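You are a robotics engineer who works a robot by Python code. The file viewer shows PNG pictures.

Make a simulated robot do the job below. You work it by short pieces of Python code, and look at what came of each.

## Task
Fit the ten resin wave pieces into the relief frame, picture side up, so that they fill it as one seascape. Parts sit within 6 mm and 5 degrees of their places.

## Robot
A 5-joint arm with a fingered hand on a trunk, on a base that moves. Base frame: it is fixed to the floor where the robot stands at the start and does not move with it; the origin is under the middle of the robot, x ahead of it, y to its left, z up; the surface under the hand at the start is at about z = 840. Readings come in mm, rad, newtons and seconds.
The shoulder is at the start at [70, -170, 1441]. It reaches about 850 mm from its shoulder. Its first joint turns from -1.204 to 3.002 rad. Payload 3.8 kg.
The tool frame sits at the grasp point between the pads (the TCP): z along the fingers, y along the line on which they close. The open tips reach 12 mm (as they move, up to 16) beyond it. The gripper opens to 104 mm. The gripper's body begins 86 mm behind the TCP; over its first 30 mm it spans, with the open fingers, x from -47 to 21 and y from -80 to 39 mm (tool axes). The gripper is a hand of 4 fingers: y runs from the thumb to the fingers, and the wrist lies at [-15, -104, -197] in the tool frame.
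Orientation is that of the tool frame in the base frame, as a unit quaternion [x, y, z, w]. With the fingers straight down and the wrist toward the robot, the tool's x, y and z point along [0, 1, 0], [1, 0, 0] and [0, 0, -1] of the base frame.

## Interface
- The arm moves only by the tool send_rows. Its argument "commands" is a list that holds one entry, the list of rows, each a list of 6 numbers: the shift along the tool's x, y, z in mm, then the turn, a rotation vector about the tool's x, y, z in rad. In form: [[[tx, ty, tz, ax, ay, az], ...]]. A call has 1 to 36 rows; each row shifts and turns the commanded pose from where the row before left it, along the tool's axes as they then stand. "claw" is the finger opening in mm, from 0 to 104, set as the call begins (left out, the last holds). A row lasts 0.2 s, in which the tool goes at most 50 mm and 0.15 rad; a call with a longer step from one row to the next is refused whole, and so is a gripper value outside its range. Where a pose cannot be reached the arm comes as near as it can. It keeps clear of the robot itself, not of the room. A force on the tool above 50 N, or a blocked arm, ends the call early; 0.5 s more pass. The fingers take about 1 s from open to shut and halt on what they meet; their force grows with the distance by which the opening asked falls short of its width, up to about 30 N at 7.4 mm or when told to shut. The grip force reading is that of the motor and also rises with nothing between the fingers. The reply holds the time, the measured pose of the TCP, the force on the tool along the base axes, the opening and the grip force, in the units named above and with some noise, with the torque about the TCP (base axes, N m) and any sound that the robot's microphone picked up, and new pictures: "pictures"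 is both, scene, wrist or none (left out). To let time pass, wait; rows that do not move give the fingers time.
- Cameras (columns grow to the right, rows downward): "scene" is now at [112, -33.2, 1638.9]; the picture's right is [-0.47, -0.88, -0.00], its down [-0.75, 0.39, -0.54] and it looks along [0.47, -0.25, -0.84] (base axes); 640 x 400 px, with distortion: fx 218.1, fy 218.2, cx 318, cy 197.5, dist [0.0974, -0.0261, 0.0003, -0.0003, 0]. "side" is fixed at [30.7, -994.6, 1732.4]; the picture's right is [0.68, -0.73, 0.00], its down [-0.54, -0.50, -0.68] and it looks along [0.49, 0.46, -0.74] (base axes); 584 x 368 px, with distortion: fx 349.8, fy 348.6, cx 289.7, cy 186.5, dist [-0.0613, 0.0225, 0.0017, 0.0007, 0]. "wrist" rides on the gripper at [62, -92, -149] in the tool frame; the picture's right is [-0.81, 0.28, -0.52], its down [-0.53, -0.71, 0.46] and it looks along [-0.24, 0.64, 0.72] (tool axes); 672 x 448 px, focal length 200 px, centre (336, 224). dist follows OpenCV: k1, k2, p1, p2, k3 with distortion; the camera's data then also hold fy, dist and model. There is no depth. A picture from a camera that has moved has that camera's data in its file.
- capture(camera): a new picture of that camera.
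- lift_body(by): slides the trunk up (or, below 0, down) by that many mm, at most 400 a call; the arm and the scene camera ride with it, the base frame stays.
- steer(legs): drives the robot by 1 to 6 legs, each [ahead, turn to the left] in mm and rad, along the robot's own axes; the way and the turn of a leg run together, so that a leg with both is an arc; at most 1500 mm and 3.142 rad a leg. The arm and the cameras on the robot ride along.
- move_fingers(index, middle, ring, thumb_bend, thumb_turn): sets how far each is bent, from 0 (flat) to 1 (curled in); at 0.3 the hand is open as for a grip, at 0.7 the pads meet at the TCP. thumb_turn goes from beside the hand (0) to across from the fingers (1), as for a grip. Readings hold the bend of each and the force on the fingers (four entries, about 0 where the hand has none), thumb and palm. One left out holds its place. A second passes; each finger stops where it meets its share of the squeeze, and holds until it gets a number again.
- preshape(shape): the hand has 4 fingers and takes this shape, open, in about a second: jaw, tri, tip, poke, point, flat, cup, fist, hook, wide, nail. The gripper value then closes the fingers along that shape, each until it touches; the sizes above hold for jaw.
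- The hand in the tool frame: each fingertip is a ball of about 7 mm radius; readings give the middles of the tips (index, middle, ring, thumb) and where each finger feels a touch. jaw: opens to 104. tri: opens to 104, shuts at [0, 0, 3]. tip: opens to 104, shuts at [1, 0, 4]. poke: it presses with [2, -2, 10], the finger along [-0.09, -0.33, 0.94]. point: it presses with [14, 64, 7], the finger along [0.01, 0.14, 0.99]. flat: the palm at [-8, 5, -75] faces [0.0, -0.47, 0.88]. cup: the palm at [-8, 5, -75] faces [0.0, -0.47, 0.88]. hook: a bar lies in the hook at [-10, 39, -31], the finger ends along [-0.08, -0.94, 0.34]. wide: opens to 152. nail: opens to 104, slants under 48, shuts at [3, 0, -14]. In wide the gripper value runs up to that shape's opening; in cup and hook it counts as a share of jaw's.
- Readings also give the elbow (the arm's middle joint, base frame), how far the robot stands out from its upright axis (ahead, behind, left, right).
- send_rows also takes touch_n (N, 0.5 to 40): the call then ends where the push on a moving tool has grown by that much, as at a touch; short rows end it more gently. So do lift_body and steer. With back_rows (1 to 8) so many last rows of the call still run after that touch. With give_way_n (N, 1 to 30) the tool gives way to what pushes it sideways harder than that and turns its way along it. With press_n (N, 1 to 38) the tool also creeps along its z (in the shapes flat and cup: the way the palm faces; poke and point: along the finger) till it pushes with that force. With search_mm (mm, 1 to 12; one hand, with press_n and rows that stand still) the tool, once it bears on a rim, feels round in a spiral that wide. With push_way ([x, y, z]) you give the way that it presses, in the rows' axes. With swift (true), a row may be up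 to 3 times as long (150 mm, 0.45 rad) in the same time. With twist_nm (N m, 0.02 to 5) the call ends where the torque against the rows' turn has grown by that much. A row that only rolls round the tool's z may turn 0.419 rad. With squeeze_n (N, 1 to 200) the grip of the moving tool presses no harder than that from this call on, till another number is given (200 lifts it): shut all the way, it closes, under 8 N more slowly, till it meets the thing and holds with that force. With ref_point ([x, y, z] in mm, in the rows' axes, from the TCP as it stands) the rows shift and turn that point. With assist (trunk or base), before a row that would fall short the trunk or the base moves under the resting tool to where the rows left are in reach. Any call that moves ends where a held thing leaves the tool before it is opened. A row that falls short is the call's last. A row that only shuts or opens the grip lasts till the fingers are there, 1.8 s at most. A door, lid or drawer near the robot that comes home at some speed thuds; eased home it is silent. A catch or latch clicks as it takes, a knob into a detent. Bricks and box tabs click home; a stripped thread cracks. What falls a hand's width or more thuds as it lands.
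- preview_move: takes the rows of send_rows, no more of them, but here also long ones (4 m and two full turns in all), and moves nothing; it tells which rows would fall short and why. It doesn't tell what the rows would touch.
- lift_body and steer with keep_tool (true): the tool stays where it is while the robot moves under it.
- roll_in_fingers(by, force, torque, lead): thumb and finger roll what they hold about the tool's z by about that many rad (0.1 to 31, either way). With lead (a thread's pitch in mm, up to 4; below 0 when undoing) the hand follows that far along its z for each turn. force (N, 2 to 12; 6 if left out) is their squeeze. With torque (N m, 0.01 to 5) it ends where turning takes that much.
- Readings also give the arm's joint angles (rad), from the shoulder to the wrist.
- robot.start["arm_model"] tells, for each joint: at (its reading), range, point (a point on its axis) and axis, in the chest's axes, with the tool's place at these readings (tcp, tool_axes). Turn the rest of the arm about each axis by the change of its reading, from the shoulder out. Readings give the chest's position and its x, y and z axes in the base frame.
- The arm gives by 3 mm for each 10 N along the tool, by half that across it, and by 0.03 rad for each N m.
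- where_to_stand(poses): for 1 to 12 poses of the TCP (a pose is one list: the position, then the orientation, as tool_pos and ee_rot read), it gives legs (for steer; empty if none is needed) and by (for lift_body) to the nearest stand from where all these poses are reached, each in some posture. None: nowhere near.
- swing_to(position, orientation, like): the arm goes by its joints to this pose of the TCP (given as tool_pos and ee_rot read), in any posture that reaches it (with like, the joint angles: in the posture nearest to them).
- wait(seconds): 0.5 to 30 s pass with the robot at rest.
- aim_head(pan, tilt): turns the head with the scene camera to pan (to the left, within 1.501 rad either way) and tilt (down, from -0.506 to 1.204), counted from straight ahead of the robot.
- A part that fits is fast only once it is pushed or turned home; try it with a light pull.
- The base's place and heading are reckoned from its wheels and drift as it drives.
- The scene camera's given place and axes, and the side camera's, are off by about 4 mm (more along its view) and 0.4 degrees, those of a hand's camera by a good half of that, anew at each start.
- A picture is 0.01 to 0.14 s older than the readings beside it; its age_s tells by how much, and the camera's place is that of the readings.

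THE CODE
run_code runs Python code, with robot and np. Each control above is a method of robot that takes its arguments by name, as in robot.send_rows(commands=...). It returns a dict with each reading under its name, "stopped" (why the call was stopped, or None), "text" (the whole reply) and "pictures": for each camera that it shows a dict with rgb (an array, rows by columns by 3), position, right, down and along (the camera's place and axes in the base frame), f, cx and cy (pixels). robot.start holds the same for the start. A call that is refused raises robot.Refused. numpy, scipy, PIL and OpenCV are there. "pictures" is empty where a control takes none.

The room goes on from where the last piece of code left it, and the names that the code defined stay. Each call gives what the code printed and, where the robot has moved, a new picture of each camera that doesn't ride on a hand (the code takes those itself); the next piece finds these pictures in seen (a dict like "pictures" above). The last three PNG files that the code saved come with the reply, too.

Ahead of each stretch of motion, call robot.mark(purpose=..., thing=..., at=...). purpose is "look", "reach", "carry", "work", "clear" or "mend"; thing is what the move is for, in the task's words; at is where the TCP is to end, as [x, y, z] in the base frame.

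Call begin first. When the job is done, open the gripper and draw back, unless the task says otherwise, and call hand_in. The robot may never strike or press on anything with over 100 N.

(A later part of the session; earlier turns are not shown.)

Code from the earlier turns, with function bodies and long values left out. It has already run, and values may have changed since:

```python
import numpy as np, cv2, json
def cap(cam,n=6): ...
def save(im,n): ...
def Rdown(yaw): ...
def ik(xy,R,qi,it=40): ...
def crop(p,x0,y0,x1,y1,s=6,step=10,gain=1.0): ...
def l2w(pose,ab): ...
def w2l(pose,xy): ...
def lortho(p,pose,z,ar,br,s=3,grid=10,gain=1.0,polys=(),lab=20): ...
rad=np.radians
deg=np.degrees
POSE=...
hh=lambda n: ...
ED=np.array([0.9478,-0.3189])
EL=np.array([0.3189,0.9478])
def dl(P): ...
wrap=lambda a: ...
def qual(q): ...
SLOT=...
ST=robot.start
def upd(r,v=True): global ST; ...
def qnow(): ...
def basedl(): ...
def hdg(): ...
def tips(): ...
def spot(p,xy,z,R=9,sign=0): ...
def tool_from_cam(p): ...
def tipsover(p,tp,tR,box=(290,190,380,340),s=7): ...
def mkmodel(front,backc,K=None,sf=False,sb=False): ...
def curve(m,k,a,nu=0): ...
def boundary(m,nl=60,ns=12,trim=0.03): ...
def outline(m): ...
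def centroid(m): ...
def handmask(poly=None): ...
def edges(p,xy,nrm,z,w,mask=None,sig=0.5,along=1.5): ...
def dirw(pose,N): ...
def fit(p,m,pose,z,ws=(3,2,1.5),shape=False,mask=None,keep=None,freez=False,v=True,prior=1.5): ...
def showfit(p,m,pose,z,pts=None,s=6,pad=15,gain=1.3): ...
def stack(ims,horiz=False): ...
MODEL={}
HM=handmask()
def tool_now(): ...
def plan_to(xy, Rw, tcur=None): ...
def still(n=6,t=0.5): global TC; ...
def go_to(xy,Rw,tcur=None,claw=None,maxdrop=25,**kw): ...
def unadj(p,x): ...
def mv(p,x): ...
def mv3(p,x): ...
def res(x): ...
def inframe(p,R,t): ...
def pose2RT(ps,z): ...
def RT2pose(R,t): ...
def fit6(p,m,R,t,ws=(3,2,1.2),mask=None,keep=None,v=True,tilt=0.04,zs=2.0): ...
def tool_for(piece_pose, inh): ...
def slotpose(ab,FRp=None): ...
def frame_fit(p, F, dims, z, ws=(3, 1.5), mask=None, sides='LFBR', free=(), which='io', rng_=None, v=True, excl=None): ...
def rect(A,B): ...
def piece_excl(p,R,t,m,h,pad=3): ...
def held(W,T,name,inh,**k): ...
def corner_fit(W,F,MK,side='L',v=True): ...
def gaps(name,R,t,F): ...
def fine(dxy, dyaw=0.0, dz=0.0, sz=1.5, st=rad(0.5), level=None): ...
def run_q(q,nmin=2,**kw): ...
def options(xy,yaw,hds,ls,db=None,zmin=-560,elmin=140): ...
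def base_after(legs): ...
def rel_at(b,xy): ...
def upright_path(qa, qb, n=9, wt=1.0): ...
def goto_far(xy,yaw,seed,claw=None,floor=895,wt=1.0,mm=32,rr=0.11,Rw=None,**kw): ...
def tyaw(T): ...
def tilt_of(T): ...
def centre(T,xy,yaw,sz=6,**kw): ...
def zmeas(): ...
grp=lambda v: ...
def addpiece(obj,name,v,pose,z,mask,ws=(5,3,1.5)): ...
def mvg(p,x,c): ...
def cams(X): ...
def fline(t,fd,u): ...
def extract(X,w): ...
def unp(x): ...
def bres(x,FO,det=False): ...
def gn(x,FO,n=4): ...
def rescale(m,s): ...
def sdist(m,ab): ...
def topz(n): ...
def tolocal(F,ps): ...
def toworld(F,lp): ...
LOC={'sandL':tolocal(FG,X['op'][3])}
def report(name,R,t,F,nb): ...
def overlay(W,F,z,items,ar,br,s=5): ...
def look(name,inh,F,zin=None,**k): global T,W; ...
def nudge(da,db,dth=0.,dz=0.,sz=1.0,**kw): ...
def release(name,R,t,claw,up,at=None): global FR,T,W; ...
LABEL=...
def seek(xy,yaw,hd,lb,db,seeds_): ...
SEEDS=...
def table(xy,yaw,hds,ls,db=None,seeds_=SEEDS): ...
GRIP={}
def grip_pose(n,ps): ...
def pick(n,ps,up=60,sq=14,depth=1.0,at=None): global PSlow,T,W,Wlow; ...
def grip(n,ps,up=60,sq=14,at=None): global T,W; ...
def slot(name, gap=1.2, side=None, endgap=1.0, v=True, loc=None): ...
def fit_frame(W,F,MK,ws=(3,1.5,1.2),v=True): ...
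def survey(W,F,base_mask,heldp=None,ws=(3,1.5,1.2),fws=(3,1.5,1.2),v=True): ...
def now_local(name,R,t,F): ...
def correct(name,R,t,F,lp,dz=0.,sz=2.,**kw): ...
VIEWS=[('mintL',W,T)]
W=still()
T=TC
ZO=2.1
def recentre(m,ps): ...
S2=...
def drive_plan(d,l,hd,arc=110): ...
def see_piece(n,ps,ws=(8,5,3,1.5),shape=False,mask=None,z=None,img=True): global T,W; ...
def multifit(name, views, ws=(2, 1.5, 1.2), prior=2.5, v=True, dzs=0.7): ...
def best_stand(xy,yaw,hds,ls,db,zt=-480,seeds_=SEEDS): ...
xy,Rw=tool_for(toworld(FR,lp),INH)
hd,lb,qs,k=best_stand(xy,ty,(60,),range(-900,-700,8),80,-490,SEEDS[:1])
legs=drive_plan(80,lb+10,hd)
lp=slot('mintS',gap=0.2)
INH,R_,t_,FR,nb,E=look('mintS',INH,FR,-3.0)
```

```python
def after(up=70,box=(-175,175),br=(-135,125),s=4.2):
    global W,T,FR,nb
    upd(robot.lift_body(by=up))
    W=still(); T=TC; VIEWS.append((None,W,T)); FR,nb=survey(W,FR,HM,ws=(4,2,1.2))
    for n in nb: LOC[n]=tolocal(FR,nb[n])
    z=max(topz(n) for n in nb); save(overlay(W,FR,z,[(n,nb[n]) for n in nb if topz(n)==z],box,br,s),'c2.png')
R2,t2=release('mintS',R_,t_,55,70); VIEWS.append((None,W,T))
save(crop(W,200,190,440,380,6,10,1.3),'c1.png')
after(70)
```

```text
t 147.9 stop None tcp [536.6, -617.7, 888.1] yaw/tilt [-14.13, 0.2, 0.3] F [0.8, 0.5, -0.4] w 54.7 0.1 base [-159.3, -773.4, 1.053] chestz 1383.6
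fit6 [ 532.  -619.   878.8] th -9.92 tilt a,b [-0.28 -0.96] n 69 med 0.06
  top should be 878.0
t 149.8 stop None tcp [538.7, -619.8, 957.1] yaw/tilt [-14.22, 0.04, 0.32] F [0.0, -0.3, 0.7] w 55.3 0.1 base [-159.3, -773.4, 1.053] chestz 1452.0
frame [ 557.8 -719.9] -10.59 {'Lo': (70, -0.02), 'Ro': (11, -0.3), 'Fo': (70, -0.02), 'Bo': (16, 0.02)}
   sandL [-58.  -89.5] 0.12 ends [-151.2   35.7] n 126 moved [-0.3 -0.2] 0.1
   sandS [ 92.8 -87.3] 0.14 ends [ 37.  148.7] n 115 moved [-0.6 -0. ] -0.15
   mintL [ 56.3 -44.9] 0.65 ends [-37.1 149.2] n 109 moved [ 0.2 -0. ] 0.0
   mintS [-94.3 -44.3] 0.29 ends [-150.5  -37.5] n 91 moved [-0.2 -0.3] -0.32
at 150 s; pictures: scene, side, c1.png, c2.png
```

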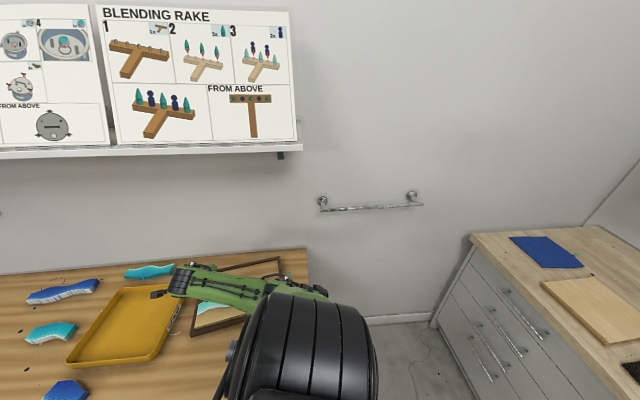

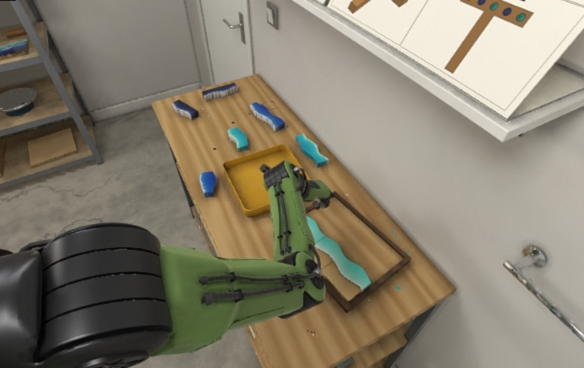

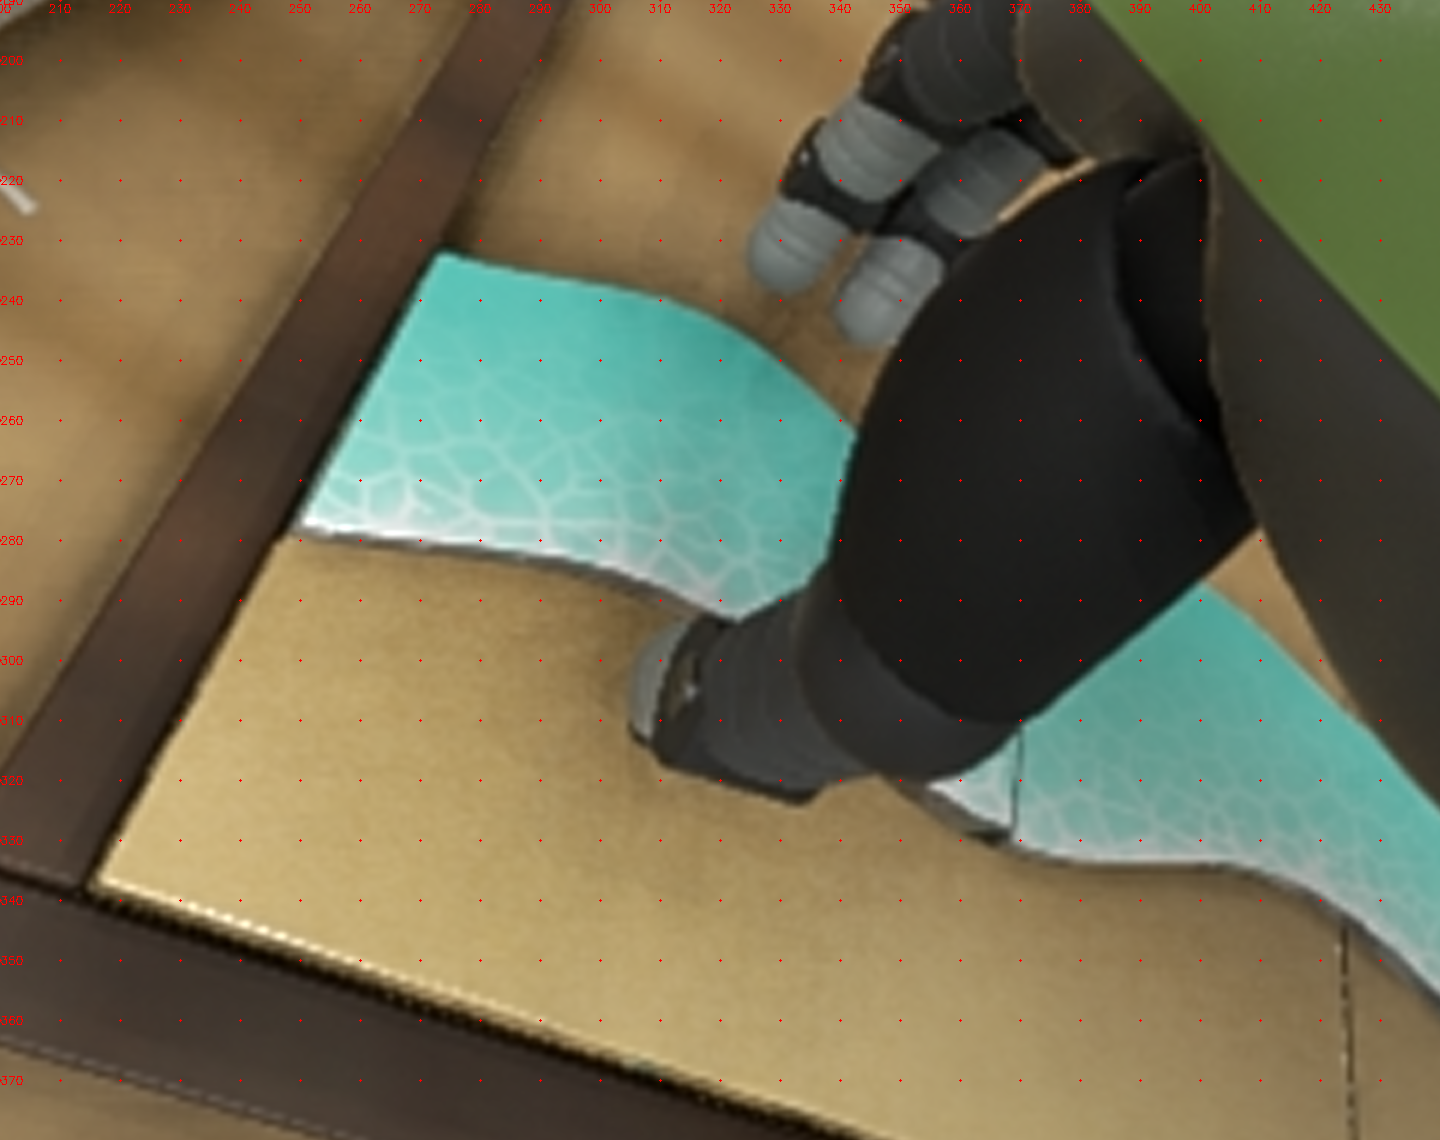

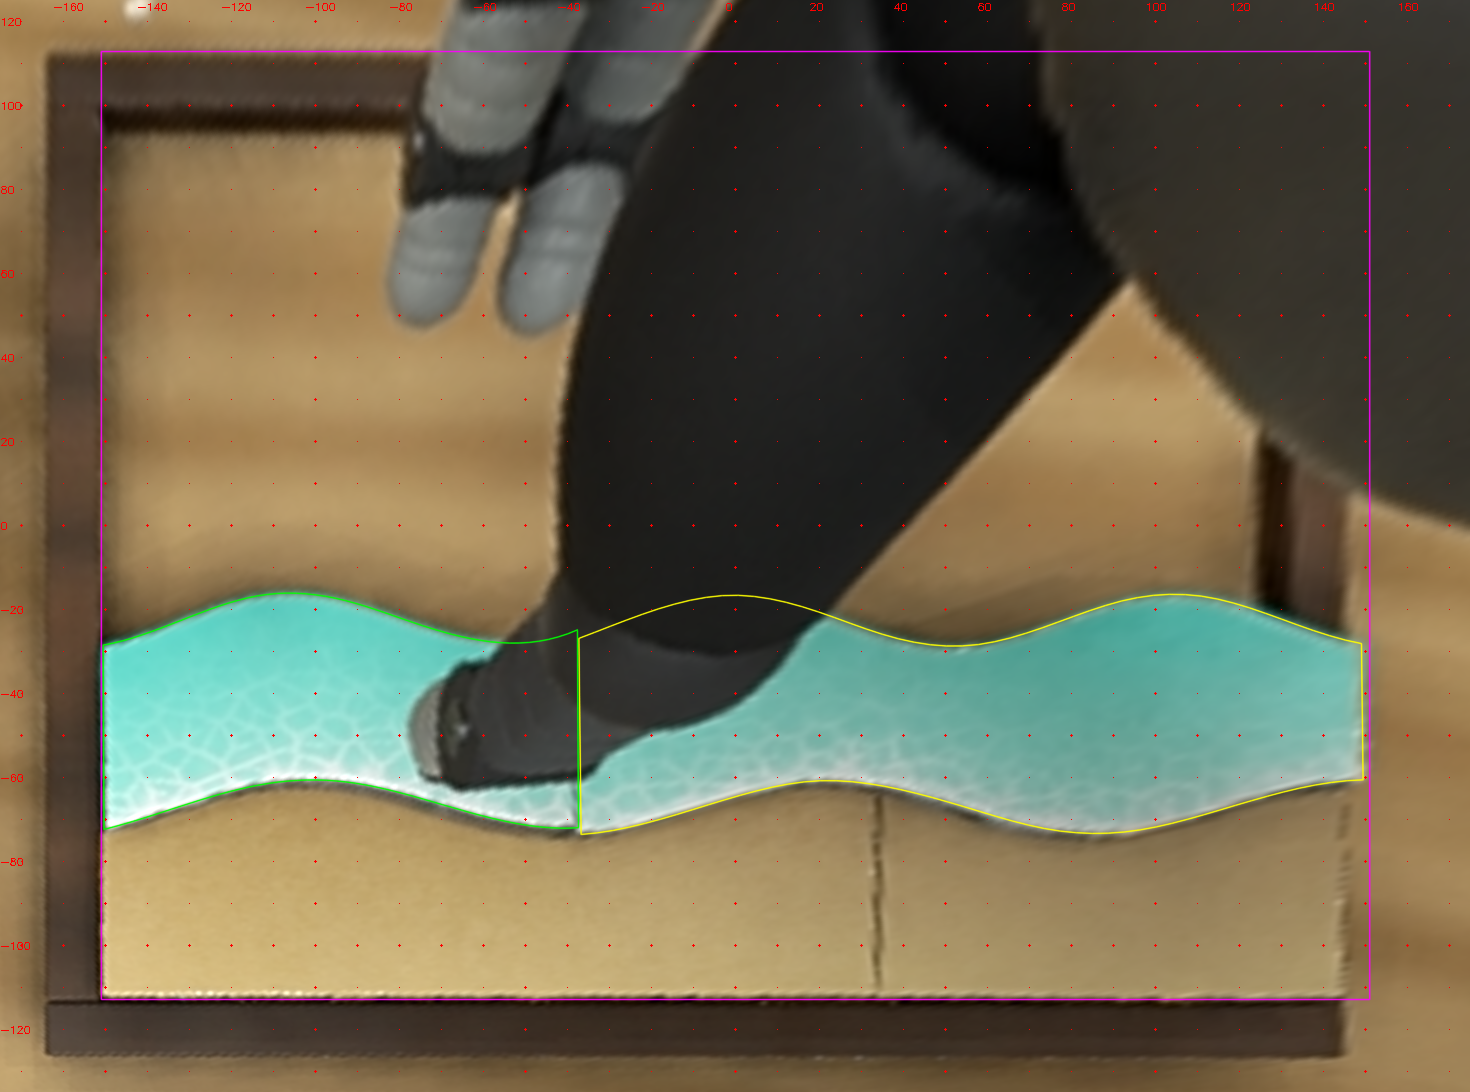

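```python
zt=840+ZO+hh('tealL')
Wt=[v for v in VIEWS if v[0] is None][-1][1]
pt,_,_,E=fit(Wt,MODEL['tealL'],POSE['tealL'],zt,(10,6,3,2),False,HM); save(showfit(Wt,MODEL['tealL'],pt,zt,E,pad=45,s=5),'c1.png')
POSE['tealL']=pt; print(dl(np.r_[pt[:2],0]),basedl())
print('frame front corners',[dl(np.r_[l2w(FR,[a,-126.7]),0])[:2] for a in (-165,165)])
print('pick'); table(pt[:2],pt[2]-np.pi,(25,35,45,55,65),range(-520,0,30),db=90,seeds_=SEEDS[:3]+[[0.9,0.8,0.4,-1.0,0.7]])
S3=[[-0.9,1.5,1.7,-0.1,1.5],[-0.7,1.0,1.6,-0.6,2.2],[-0.9,1.2,1.4,0.3,1.0],[-0.5,0.8,1.8,-1.0,2.3]]
for hd in (56,62):
  for lb in (-850,-810,-780):
    r=seek(l2w(FR,(-62,0)),FR[2],hd,lb,90,SEEDS[:3]); print(hd,lb,'place',r and r[1]['z'])
    for ls in (-500,-470,-440,-410):
        o=[]
        for psi in (-120,-110,-100,-90,-80):
            S_=522*ED+ls*EL; a=seek(S_,rad(psi),hd,lb,90,S2); b=seek(S_,rad(psi+180),hd,lb,90,S3)
            if a or b: o.append(f"{psi}:{a and (a[1]['z'],round(float(a[1]['sv']),2))}/{b and (b[1]['z'],round(float(b[1]['sv']),2))}")
        print('    ',ls,o)
```

```text
fit [ 824.8 -381.3] 159.27 z 866.1 n 142 med|r| 0.52 L [175.]
[903. -98.   0.] [  95.65 -783.83   60.33]
frame front corners [array([ 610., -359.]), array([ 656., -686.])]
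pick
25 
35 -280:-380/0.09/r0.7 -250:-455/0.09/r0.7
45 -340:-410/0.11/r0.7 -310:-459/0.10/r0.7
55 -400:-395/0.14/r0.8
65 -460:-331/0.13/r0.8
56 -850 place -390
     -500 ['-120:None/(-342, 0.3)', '-110:None/(-336, 0.34)', '-100:None/(-331, 0.37)', '-90:None/(-325, 0.39)', '-80:None/(-317, 0.39)']
     -470 ['-120:None/(-324, 0.32)', '-110:None/(-310, 0.36)', '-100:None/(-300, 0.38)', '-90:None/(-288, 0.37)', '-80:None/(-272, 0.35)']
     -440 ['-120:None/(-306, 0.34)', '-110:None/(-282, 0.39)', '-100:None/(-262, 0.37)', '-90:None/(-241, 0.33)', '-80:None/(-212, 0.27)']
     -410 ['-100:None/(-216, 0.32)', '-90:None/(-173, 0.23)']
56 -810 place -483
     -500 ['-120:None/(-366, 0.27)', '-110:None/(-368, 0.31)', '-100:None/(-369, 0.35)', '-90:None/(-367, 0.39)', '-80:None/(-363, 0.41)']
     -470 ['-120:None/(-348, 0.29)', '-110:None/(-344, 0.33)', '-100:None/(-341, 0.37)', '-90:None/(-337, 0.39)', '-80:None/(-329, 0.39)']
     -440 ['-120:None/(-330, 0.31)', '-110:None/(-319, 0.35)', '-100:None/(-311, 0.38)', '-90:None/(-301, 0.38)', '-80:None/(-288, 0.37)']
     -410 ['-120:None/(-312, 0.34)', '-110:None/(-292, 0.38)', '-100:None/(-275, 0.38)', '-90:None/(-258, 0.35)', '-80:None/(-235, 0.31)']
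56 -780 place -529
     -500 ['-120:None/(-387, 0.25)', '-110:None/(-392, 0.29)', '-100:None/(-395, 0.34)', '-90:None/(-395, 0.39)', '-80:None/(-392, 0.41)']
     -470 ['-120:None/(-366, 0.27)', '-110:None/(-368, 0.31)', '-100:None/(-369, 0.35)', '-90:None/(-367, 0.39)', '-80:None/(-363, 0.41)']
     -440 ['-120:None/(-348, 0.29)', '-110:None/(-344, 0.33)', '-100:None/(-341, 0.37)', '-90:None/(-337, 0.39)', '-80:None/(-329, 0.39)']
     -410 ['-120:None/(-330, 0.31)', '-110:None/(-319, 0.35)', '-100:None/(-311, 0.38)', '-90:None/(-301, 0.38)', '-80:None/(-288, 0.37)']
62 -850 place -502
     -500 ['-120:None/(-381, 0.26)', '-110:None/(-383, 0.3)', '-100:None/(-383, 0.35)', '-90:None/(-381, 0.39)', '-80:None/(-376, 0.41)']
     -470 ['-120:None/(-365, 0.28)', '-110:None/(-361, 0.33)', '-100:None/(-358, 0.37)', '-90:None/(-353, 0.4)', '-80:None/(-346, 0.4)']
     -440 ['-120:None/(-351, 0.31)', '-110:None/(-339, 0.35)', '-100:None/(-331, 0.38)', '-90:None/(-322, 0.39)', '-80:None/(-310, 0.38)']
     -410 ['-120:(-462, 0.09)/(-336, 0.33)', '-110:None/(-316, 0.38)', '-100:None/(-301, 0.38)', '-90:None/(-285, 0.37)', '-80:None/(-266, 0.34)']
62 -810 place -556
     -500 ['-120:None/(-407, 0.24)', '-110:None/(-413, 0.28)', '-100:None/(-415, 0.34)', '-90:None/(-415, 0.39)', '-80:None/(-411, 0.41)']
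     -470 ['-120:None/(-387, 0.26)', '-110:None/(-390, 0.3)', '-100:None/(-391, 0.35)', '-90:None/(-390, 0.39)', '-80:None/(-385, 0.41)']
     -440 ['-120:None/(-371, 0.28)', '-110:None/(-368, 0.32)', '-100:None/(-366, 0.36)', '-90:None/(-363, 0.4)', '-80:None/(-356, 0.4)']
     -410 ['-120:None/(-356, 0.3)', '-110:None/(-346, 0.34)', '-100:None/(-340, 0.38)', '-90:None/(-333, 0.39)', '-80:None/(-323, 0.39)']
62 -780 place None
     -500 ['-120:None/(-430, 0.22)', '-110:None/(-437, 0.27)', '-100:None/(-439, 0.33)', '-90:None/(-438, 0.39)', '-80:None/(-434, 0.42)']
     -470 ['-120:None/(-407, 0.24)', '-110:None/(-413, 0.28)', '-100:None/(-415, 0.34)', '-90:None/(-415, 0.39)', '-80:None/(-411, 0.41)']
     -440 ['-120:None/(-387, 0.26)', '-110:None/(-390, 0.3)', '-100:None/(-391, 0.35)', '-90:None/(-390, 0.39)', '-80:None/(-385, 0.41)']
     -410 ['-120:None/(-371, 0.28)', '-110:None/(-368, 0.32)', '-100:None/(-366, 0.36)', '-90:None/(-363, 0.4)', '-80:None/(-356, 0.4)']
at 150 s; pictures: c1.png
```

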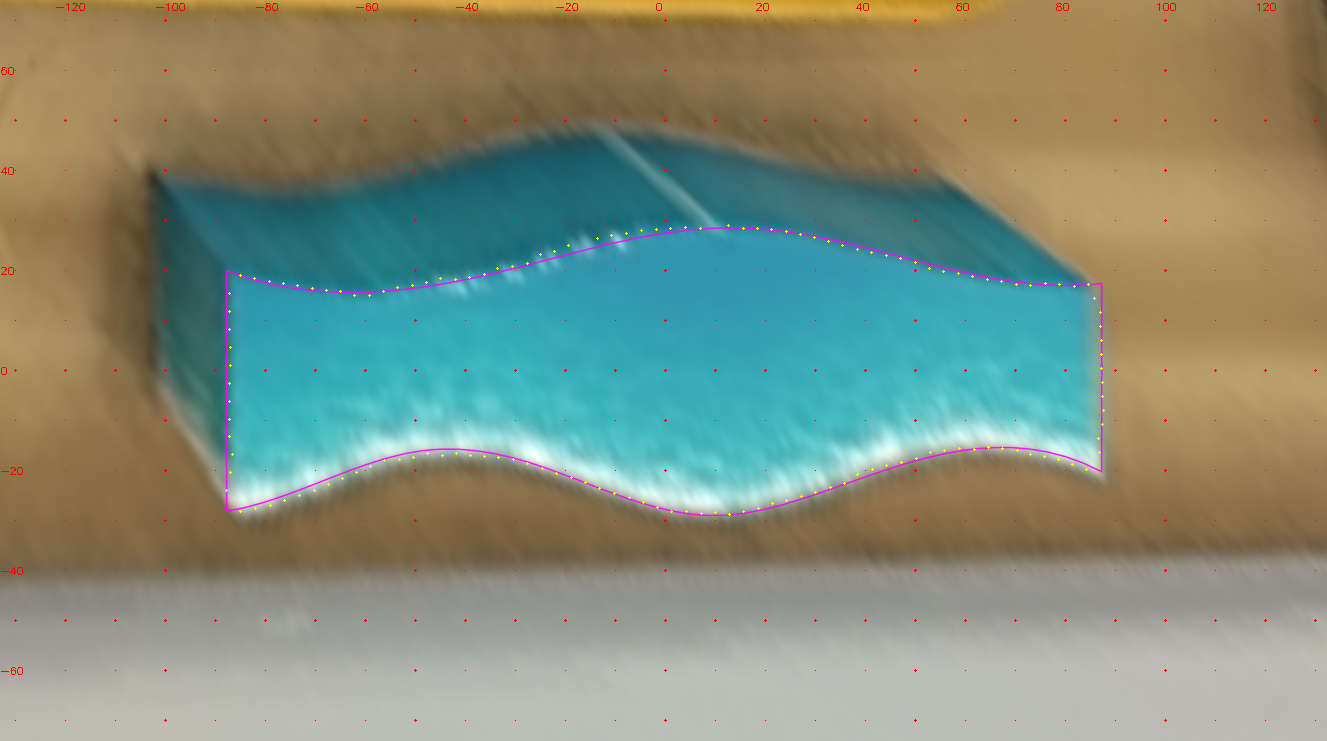

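```python
S2b=S2+[[1.0,0.45,0.2,-1.85,2.75],[0.9,0.4,0.3,-1.8,2.6],[0.6,0.3,0.7,-1.8,2.4]]
for db in (70,90):
 for hd in (62,67,72):
  for lb in (-940,-910,-880,-850):
    r=seek(l2w(FR,(-62,0)),FR[2],hd,lb,db,SEEDS[:3])
    if not r: continue
    o=[]
    for ls in (-530,-500,-470,-440,-410):
        for psi in (-115,-100,-85):
            S_=(612+0.14*(-359-ls)-105)*ED+ls*EL; a=seek(S_,rad(psi),hd,lb,db,S2b)
            b=a and seek(S_,rad(psi+180),hd,lb,db,S3)
            if a and b: o.append(f"{ls},{psi}:{a[1]['z']},{a[1]['sv']:.2f},{a[1]['mg']}/{b[1]['z']}")
    print(db,hd,lb,'place',r[1]['z'],o)
```

```text
70 62 -880 place -446 ['-500,-115:-541,0.11,0.21/-369']
70 62 -850 place -502 ['-470,-115:-545,0.11,0.21/-368']
70 67 -940 place -364 ['-500,-115:-471,0.13,0.17/-364']
70 67 -910 place -454 ['-530,-100:-558,0.10,0.21/-402', '-470,-115:-475,0.13,0.15/-364']
70 67 -880 place -506 ['-440,-115:-479,0.13,0.14/-363']
70 67 -850 place -545 ['-410,-115:-483,0.13,0.13/-363']
70 72 -940 place -444 ['-530,-100:-557,0.14,0.22/-414', '-500,-100:-511,0.12,0.19/-390']
70 72 -910 place -495 ['-470,-100:-515,0.12,0.19/-390']
70 72 -880 place -530 ['-440,-100:-518,0.12,0.19/-389']
90 62 -910 place -346 ['-530,-115:-554,0.10,0.19/-365']
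90 62 -880 place -446 ['-500,-115:-557,0.10,0.19/-364']
90 62 -850 place -502 []
90 67 -940 place -381 []
90 67 -910 place -463 []
90 67 -880 place -515 []
90 67 -850 place -553 []
90 72 -940 place -465 ['-500,-100:-527,0.11,0.2/-388']
90 72 -910 place -514 ['-470,-100:-530,0.11,0.21/-388']
90 72 -880 place -550 ['-440,-100:-533,0.11,0.21/-387']
at 150 s; pictures: none, as the robot has not moved
```

```python
robot.mark(purpose='reach',thing=LABEL['tealL'],at=[float(pt[0]),float(pt[1]),863])
upd(robot.steer(legs=drive_plan(94,-356,50))); print(basedl())
W=still(); T=TC; Wa=W; VIEWS.append(('pass',W,T))
pa,_,_,E=fit(W,MODEL['tealL'],pt,zt,(10,6,3,2),False,HM)
print('cam',w2l(pa,W['position']),W['position'][2])
save(lortho(W,pa,842,(-150,150),(-130,130),4,gain=1.2,polys=[outline(MODEL['tealL'])]),'c1.png'); save(crop(W,0,0,672,448,2,0,1.2),'c2.png')
```

```text
legs [[110.0, 0.289], [211.413, 0.0], [110.0, -0.474]] max d 100
t 154.8 stop None tcp [689.8, -340.0, 958.1] yaw/tilt [-24.65, -0.09, 0.35] F [0.8, 0.3, -1.1] w 55.3 0.1 base [-26.2, -361.8, 0.873] chestz 1452.5
[  90.55 -351.27   50.02]
fit [ 822.5 -386.3] 158.49 z 866.1 n 80 med|r| 0.27 L [175.]
cam [ 58.684 227.725] 1104.5886248298477
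at 155 s; pictures: scene, side, c1.png, c2.png
```

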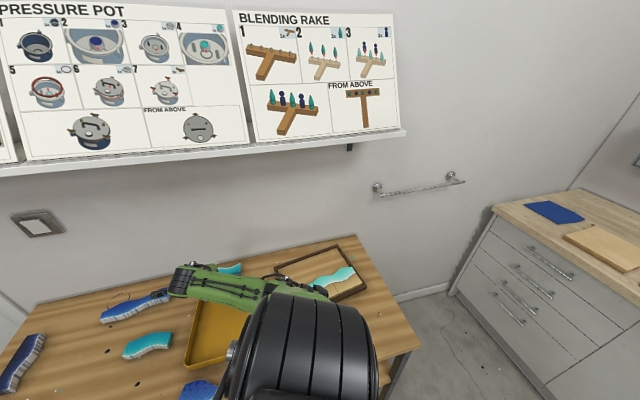

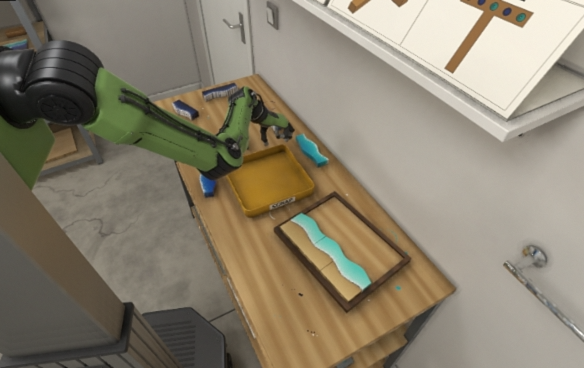

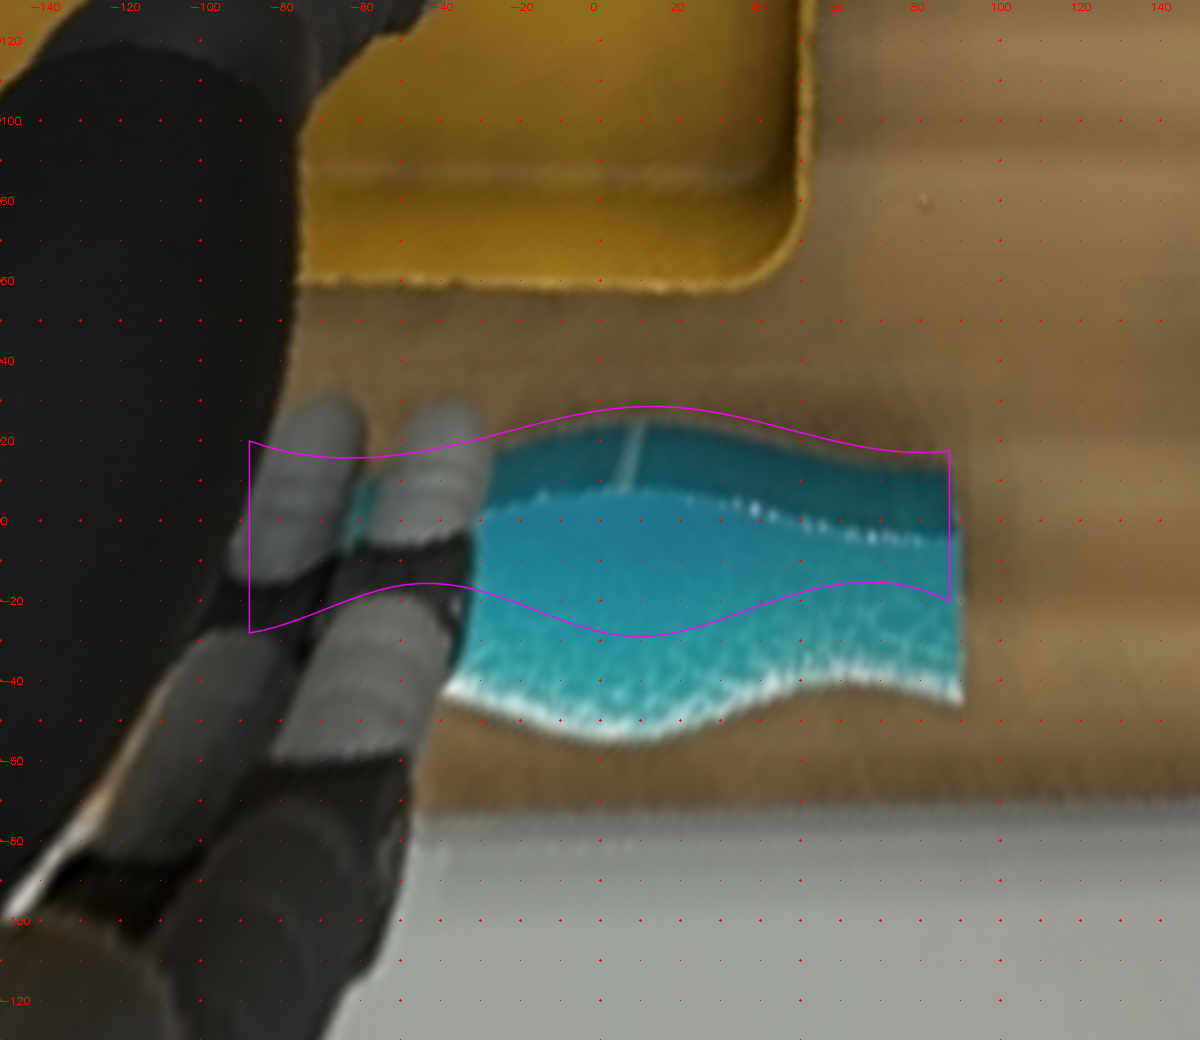

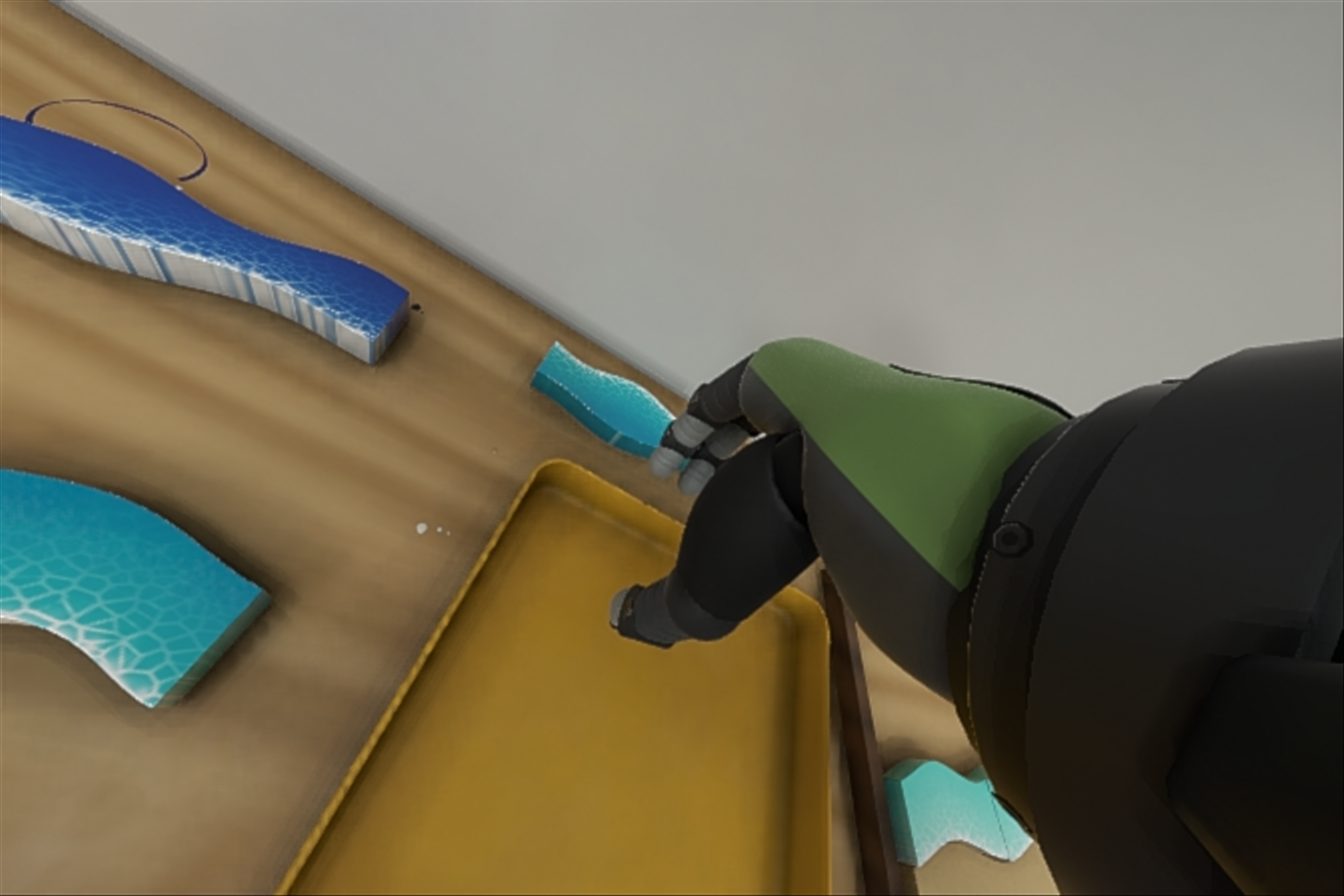

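```python
import inspect
np.set_printoptions(suppress=True,linewidth=200)
for n in MODEL: print(n,{k:v.round(1).tolist() for k,v in MODEL[n].items()},'SLOT',np.round(SLOT[n],1),'POSE',np.round(POSE[n],2),'GRIP',GRIP.get(n))
print(LOC); print(LABEL); print(SEEDS,S2,S2b,S3); print(FR, len(VIEWS)); print([ (v[0],np.round(v[2][0])) for v in VIEWS])
print(list(seen.keys()))
```

```text
sandL {'a': [-93.2, 93.6], 'f': [-22.5], 'b': [17.1, 23.9, 28.1, 24.7, 17.9, 16.0, 21.2, 27.4, 26.3]} SLOT [-57 -87] POSE [608.44  21.91  -0.34] GRIP None
mintL {'a': [-93.4, 92.9], 'f': [-27.6, -24.2, -18.9, -15.5, -17.4, -22.6, -27.7, -28.3, -24.4, -19.3, -16.7], 'b': [19.1, 25.8, 29.0, 25.2, 18.6, 16.4, 20.9, 26.8, 27.4, 21.7, 15.8]} SLOT [ 56 -41] POSE [ 345.99 -576.21   -0.28] GRIP (-1, -5)
sandS {'a': [-55.9, 55.9], 'f': [-24.9], 'b': [24.1, 18.1, 13.4, 15.8, 22.3, 25.9]} SLOT [ 94 -85] POSE [ 313.03 -757.08   -2.  ] GRIP None
mintS {'a': [-56.2, 56.8], 'f': [-27.8, -22.2, -17.3, -16.6, -20.7, -26.0, -27.9], 'b': [16.1, 22.0, 27.8, 26.7, 20.6, 16.2, 19.1]} SLOT [-94 -42] POSE [809.43 100.61  -1.95] GRIP (0, -2)
navyA {'a': [-80.9, 80.1], 'f': [-25.5, -19.3, -15.4, -18.6, -24.5, -28.1, -24.7, -18.4, -15.4], 'b': [21.5]} SLOT [-70  90] POSE [839.91 206.68   1.25] GRIP None
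navyB {'a': [-66.4, 69.4], 'f': [-16.1, -21.3, -27.3, -28.1, -23.1, -17.6, -16.4, -21.2], 'b': [22.1]} SLOT [82 90] POSE [639.47 212.73   0.05] GRIP None
tealS {'a': [-61.2, 63.8], 'f': [-21.2, -27.1, -27.7, -22.8, -16.9, -16.5, -22.4, -28.2], 'b': [16.8, 19.5, 23.5, 27.1, 28.2, 24.7, 19.4, 15.8]} SLOT [88  3] POSE [ 677.84 -115.25   -0.35] GRIP None
blueL {'a': [-98.4, 98.2], 'f': [-18.6, -22.3, -27.3, -29.6, -27.0, -21.6, -16.2, -13.3, -14.4, -18.5, -22.9], 'b': [9.2, 15.7, 22.6, 25.4, 21.5, 16.6, 15.8, 20.1, 26.0, 29.3, 25.3]} SLOT [52 45] POSE [859.42 -83.08  -0.17] GRIP None
blueS {'a': [-46.7, 52.9], 'f': [-21.6, -26.0, -27.1, -24.7, -20.5, -18.1], 'b': [20.5, 26.1, 29.1, 25.7, 18.6, 13.4]} SLOT [-99  46] POSE [ 442.53 -226.79   -0.58] GRIP None
tealL {'a': [-87.8, 87.3], 'f': [-28.1, -22.0, -16.1, -17.8, -24.8, -29.0, -25.2, -18.5, -15.4, -20.3], 'b': [19.9, 15.8, 16.6, 20.6, 25.6, 28.4, 27.0, 22.4, 18.0, 17.4]} SLOT [-62   3] POSE [ 824.82 -381.27    2.78] GRIP None
{'sandL': array([-57.989, -89.489,   0.002]), 'sandS': array([ 92.834, -87.325,   0.003]), 'mintL': array([ 56.318, -44.927,   0.011]), 'mintS': array([-94.316, -44.285,   0.005])}
{'sandL': 'long sand wave piece', 'sandS': 'short sand wave piece', 'mintL': 'long mint wave piece', 'mintS': 'short mint wave piece', 'tealL': 'long teal wave piece', 'tealS': 'short teal wave piece', 'blueL': 'long blue wave piece', 'blueS': 'short blue wave piece', 'navyA': 'long navy wave piece', 'navyB': 'short navy wave piece'}
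[[0.3, 0.65, 1.1, -1.25, 1.2], [-0.3, 0.68, 2.0, -1.75, 1.7], [0.75, 0.75, 0.5, -1.0, 0.95], [-0.9, 1.0, 0.8, 0.0, 2.2], [-0.7, 0.9, 1.7, -0.8, 1.9]] [[0.81, 0.33, 0.29, -1.74, 2.76], [0.5, 0.3, 0.8, -1.7, 2.5], [0.3, 0.5, 0.8, -1.4, 2.2], [0.9, 0.5, 0.3, -1.5, 2.2], [0.2, 0.6, 1.0, -1.3, 1.8]] [[0.81, 0.33, 0.29, -1.74, 2.76], [0.5, 0.3, 0.8, -1.7, 2.5], [0.3, 0.5, 0.8, -1.4, 2.2], [0.9, 0.5, 0.3, -1.5, 2.2], [0.2, 0.6, 1.0, -1.3, 1.8], [1.0, 0.45, 0.2, -1.85, 2.75], [0.9, 0.4, 0.3, -1.8, 2.6], [0.6, 0.3, 0.7, -1.8, 2.4]] [[-0.9, 1.5, 1.7, -0.1, 1.5], [-0.7, 1.0, 1.6, -0.6, 2.2], [-0.9, 1.2, 1.4, 0.3, 1.0], [-0.5, 0.8, 1.8, -1.0, 2.3]]
[ 557.807 -719.936   -0.185] 16
[('mintL', array([ 513., -761.,  885.])), ('mintL', array([ 507., -761.,  886.])), (None, array([ 507., -760.,  886.])), (None, array([ 506., -760.,  957.])), ('pass', array([876., 230., 956.])), ('mintS_t', array([807.,  99., 911.])), ('mintS_t', array([813.,  90., 920.])), ('mintS_t', array([813.,  89., 886.])), ('mintS_t', array([814.,  90., 860.])), ('mintS', array([ 539., -616.,  949.])), ('mintS', array([ 540., -619.,  900.])), ('mintS', array([ 541., -619.,  887.])), ('mintS', array([ 538., -620.,  888.])), (None, array([ 538., -621.,  888.])), (None, array([ 538., -621.,  957.])), ('pass', array([ 689., -340.,  957.]))]
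['scene', 'side']
at 155 s; pictures: none, as the robot has not moved
```

```python
sc=cap('scene',4); sd=cap('side',4)
save(cv2.resize(sc['rgb'].astype(np.uint8),None,fx=2,fy=2,interpolation=cv2.INTER_CUBIC),'c1.png')
save(cv2.resize(sd['rgb'].astype(np.uint8),None,fx=2,fy=2,interpolation=cv2.INTER_CUBIC),'c2.png')
save(cv2.resize(Wa['rgb'].astype(np.uint8),None,fx=2,fy=2,interpolation=cv2.INTER_CUBIC),'c3.png')
```

```text
at 155 s; pictures: c1.png, c2.png, c3.png
```

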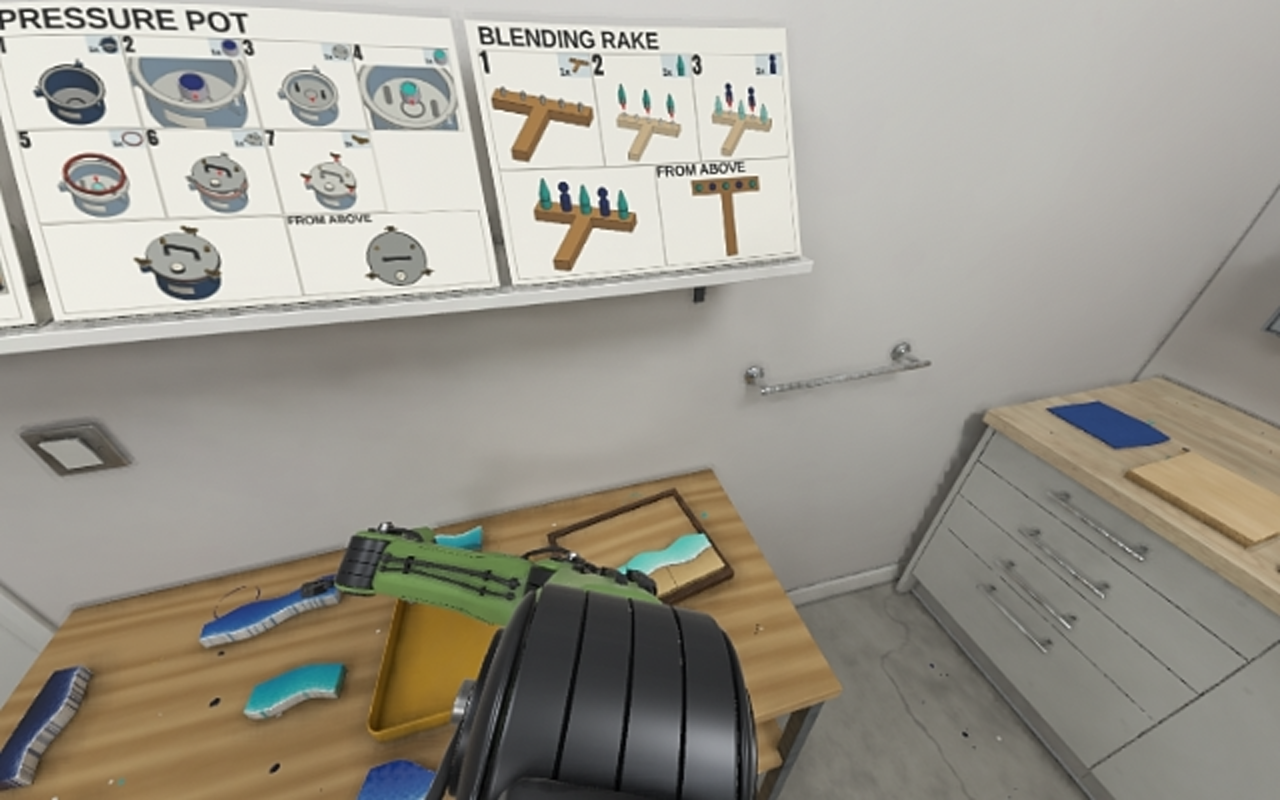

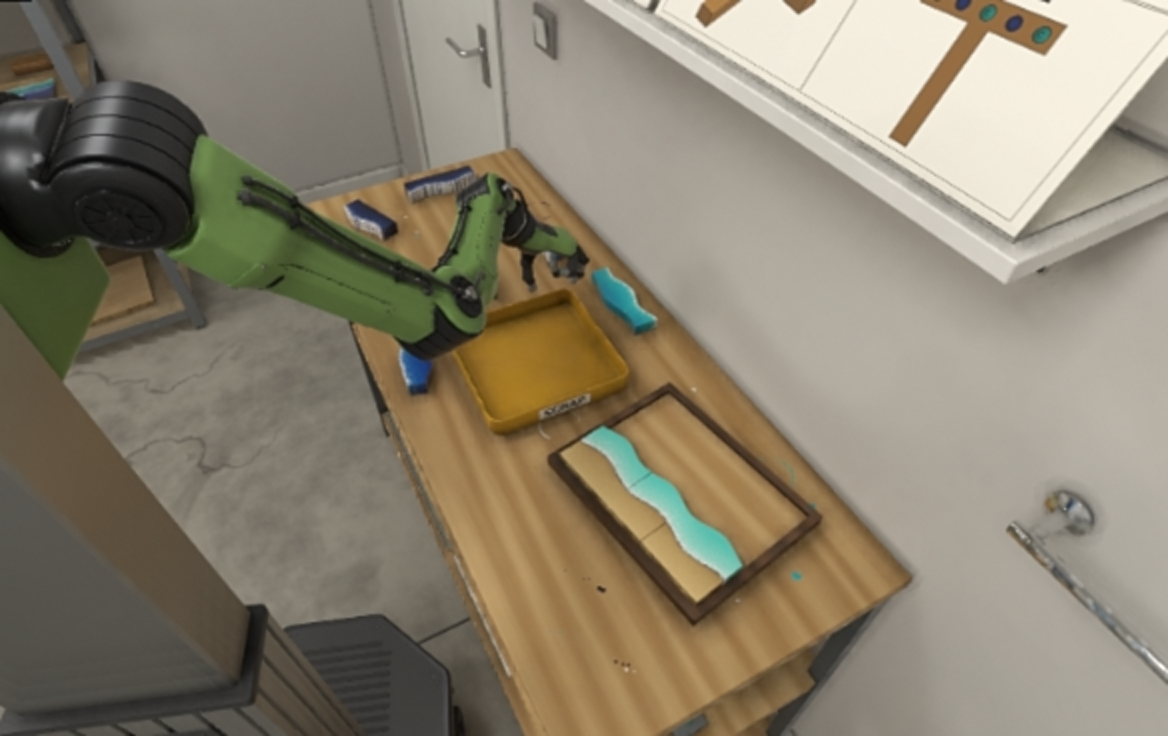

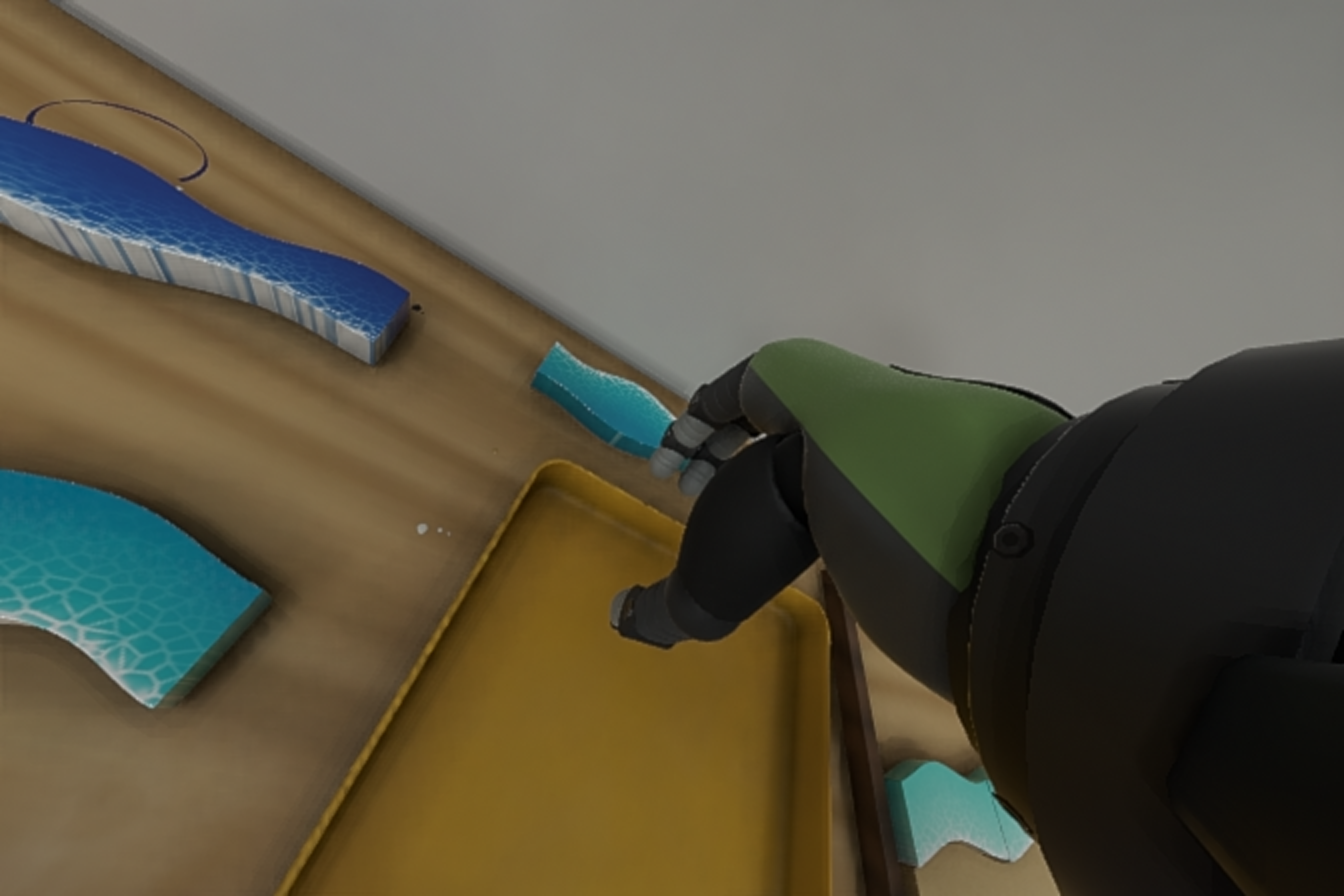

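```python
FLIP={'tealL':True}
def grip_pose(n,ps):
    a,dth=GRIP[n]; m=MODEL[n]; k=np.tan(rad(dth)); b0=centroid(m)[1]
    if FLIP.get(n): f=(curve(m,'f',a+k*20-8)+curve(m,'f',a+k*20+8))/2; b=curve(m,'b',a-k*20)
    else: f=curve(m,'f',a+k*20); b=(curve(m,'b',a-k*20-8)+curve(m,'b',a-k*20+8))/2
    bc=(f+b)/2
    return l2w(ps,[a-k*(bc-b0),bc]),wrap(ps[2]+rad(dth)-(np.pi if FLIP.get(n) else 0)),float(b-f)
m=MODEL['tealL']; print(centroid(m))
for a in (-5,0,5,10): print(a,deg(np.arctan(curve(m,'f',a,1))).round(1),deg(np.arctan(curve(m,'b',a,1))).round(1))
GRIP['tealL']=(5,0); g,yw,wd=grip_pose('tealL',pa); print(g,deg(yw),wd,g@ED,g@EL)
b=np.array(ST['robot x, y, heading']); b[2]=hdg()
for s0 in [[0.9,0.8,0.4,-1.0,0.7]]+SEEDS:
    r_=ik(rel_at(b,g-6*ED),Rdown(yw-hdg()),s0,80)
    if r_ is not None: print(r_[0].round(2),qual(r_[0]))
print(qnow().round(2))
```

```text
[-0. -0.]
-5 -17.3 11.0
0 -13.0 8.6
5 -7.1 5.6
10 0.4 2.0
[ 824.265 -381.627] -21.50988737235883 56.07966858928184 902.9392961194272 -98.8475797849835
[ 0.82  0.7   0.33 -0.81  0.81] {'z': -450, 'sv': np.float64(0.12), 'mg': np.float64(0.3), 'el': 294}
[ 0.82  0.7   0.33 -0.81  0.81] {'z': -450, 'sv': np.float64(0.12), 'mg': np.float64(0.3), 'el': 294}
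[ 0.82  0.7   0.33 -0.81  0.81] {'z': -450, 'sv': np.float64(0.12), 'mg': np.float64(0.3), 'el': 294}
[ 0.82  0.7   0.33 -0.81  0.81] {'z': -450, 'sv': np.float64(0.12), 'mg': np.float64(0.3), 'el': 294}
[ 0.82  0.7   0.33 -0.81  0.81] {'z': -450, 'sv': np.float64(0.12), 'mg': np.float64(0.3), 'el': 294}
[ 0.22  0.63  1.26 -1.27  1.23]
at 155 s; pictures: none, as the robot has not moved
```

```python
robot.mark(purpose='reach',thing=LABEL['tealL'],at=[float(g[0]),float(g[1]),863.])
goto_far(g-8*ED,yw,[0.82,0.7,0.33,-0.81,0.81],claw=70,floor=935)
ps,m=see_piece('tealL',pa,(6,4,2.5,1.5),shape=False); tips()
save(cv2.resize(W['rgb'].astype(np.uint8),None,fx=2,fy=2,interpolation=cv2.INTER_CUBIC),'c2.png')
```

```text
[ 0.812  0.693  0.34  -0.806  0.819] {'z': -453, 'sv': np.float64(0.119), 'mg': np.float64(0.3), 'el': 295}
rows 10 z -494 -494 -453 -453 tilt 0.5 sv 0.127 ymin -657
t 157.8 stop None tcp [819.4, -376.0, 998.0] yaw/tilt [-21.7, 0.19, -0.28] F [-0.3, -0.1, 0.4] w 70.5 0.1 base [-26.3, -361.8, 0.873] chestz 1452.5
fit [ 822.5 -385.8] 158.17 z 866.1 n 90 med|r| 0.34 L [175.]
  to go [ 7. -4.] -0.1 width 56.1 z 998.4
tips [[9.1, 41.7, 4.0], [-8.5, 42.9, 4.0], [-24.8, -7.5, -55.3], [0.0, -42.7, 3.6]] bend [0.43, 0.43, 0.95, 0.43, 0.99] ff [0.1, 0.1, 0.0, 0.1, 0.0, 0.1]
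at 158 s; pictures: scene, side, c1.png, c2.png
```

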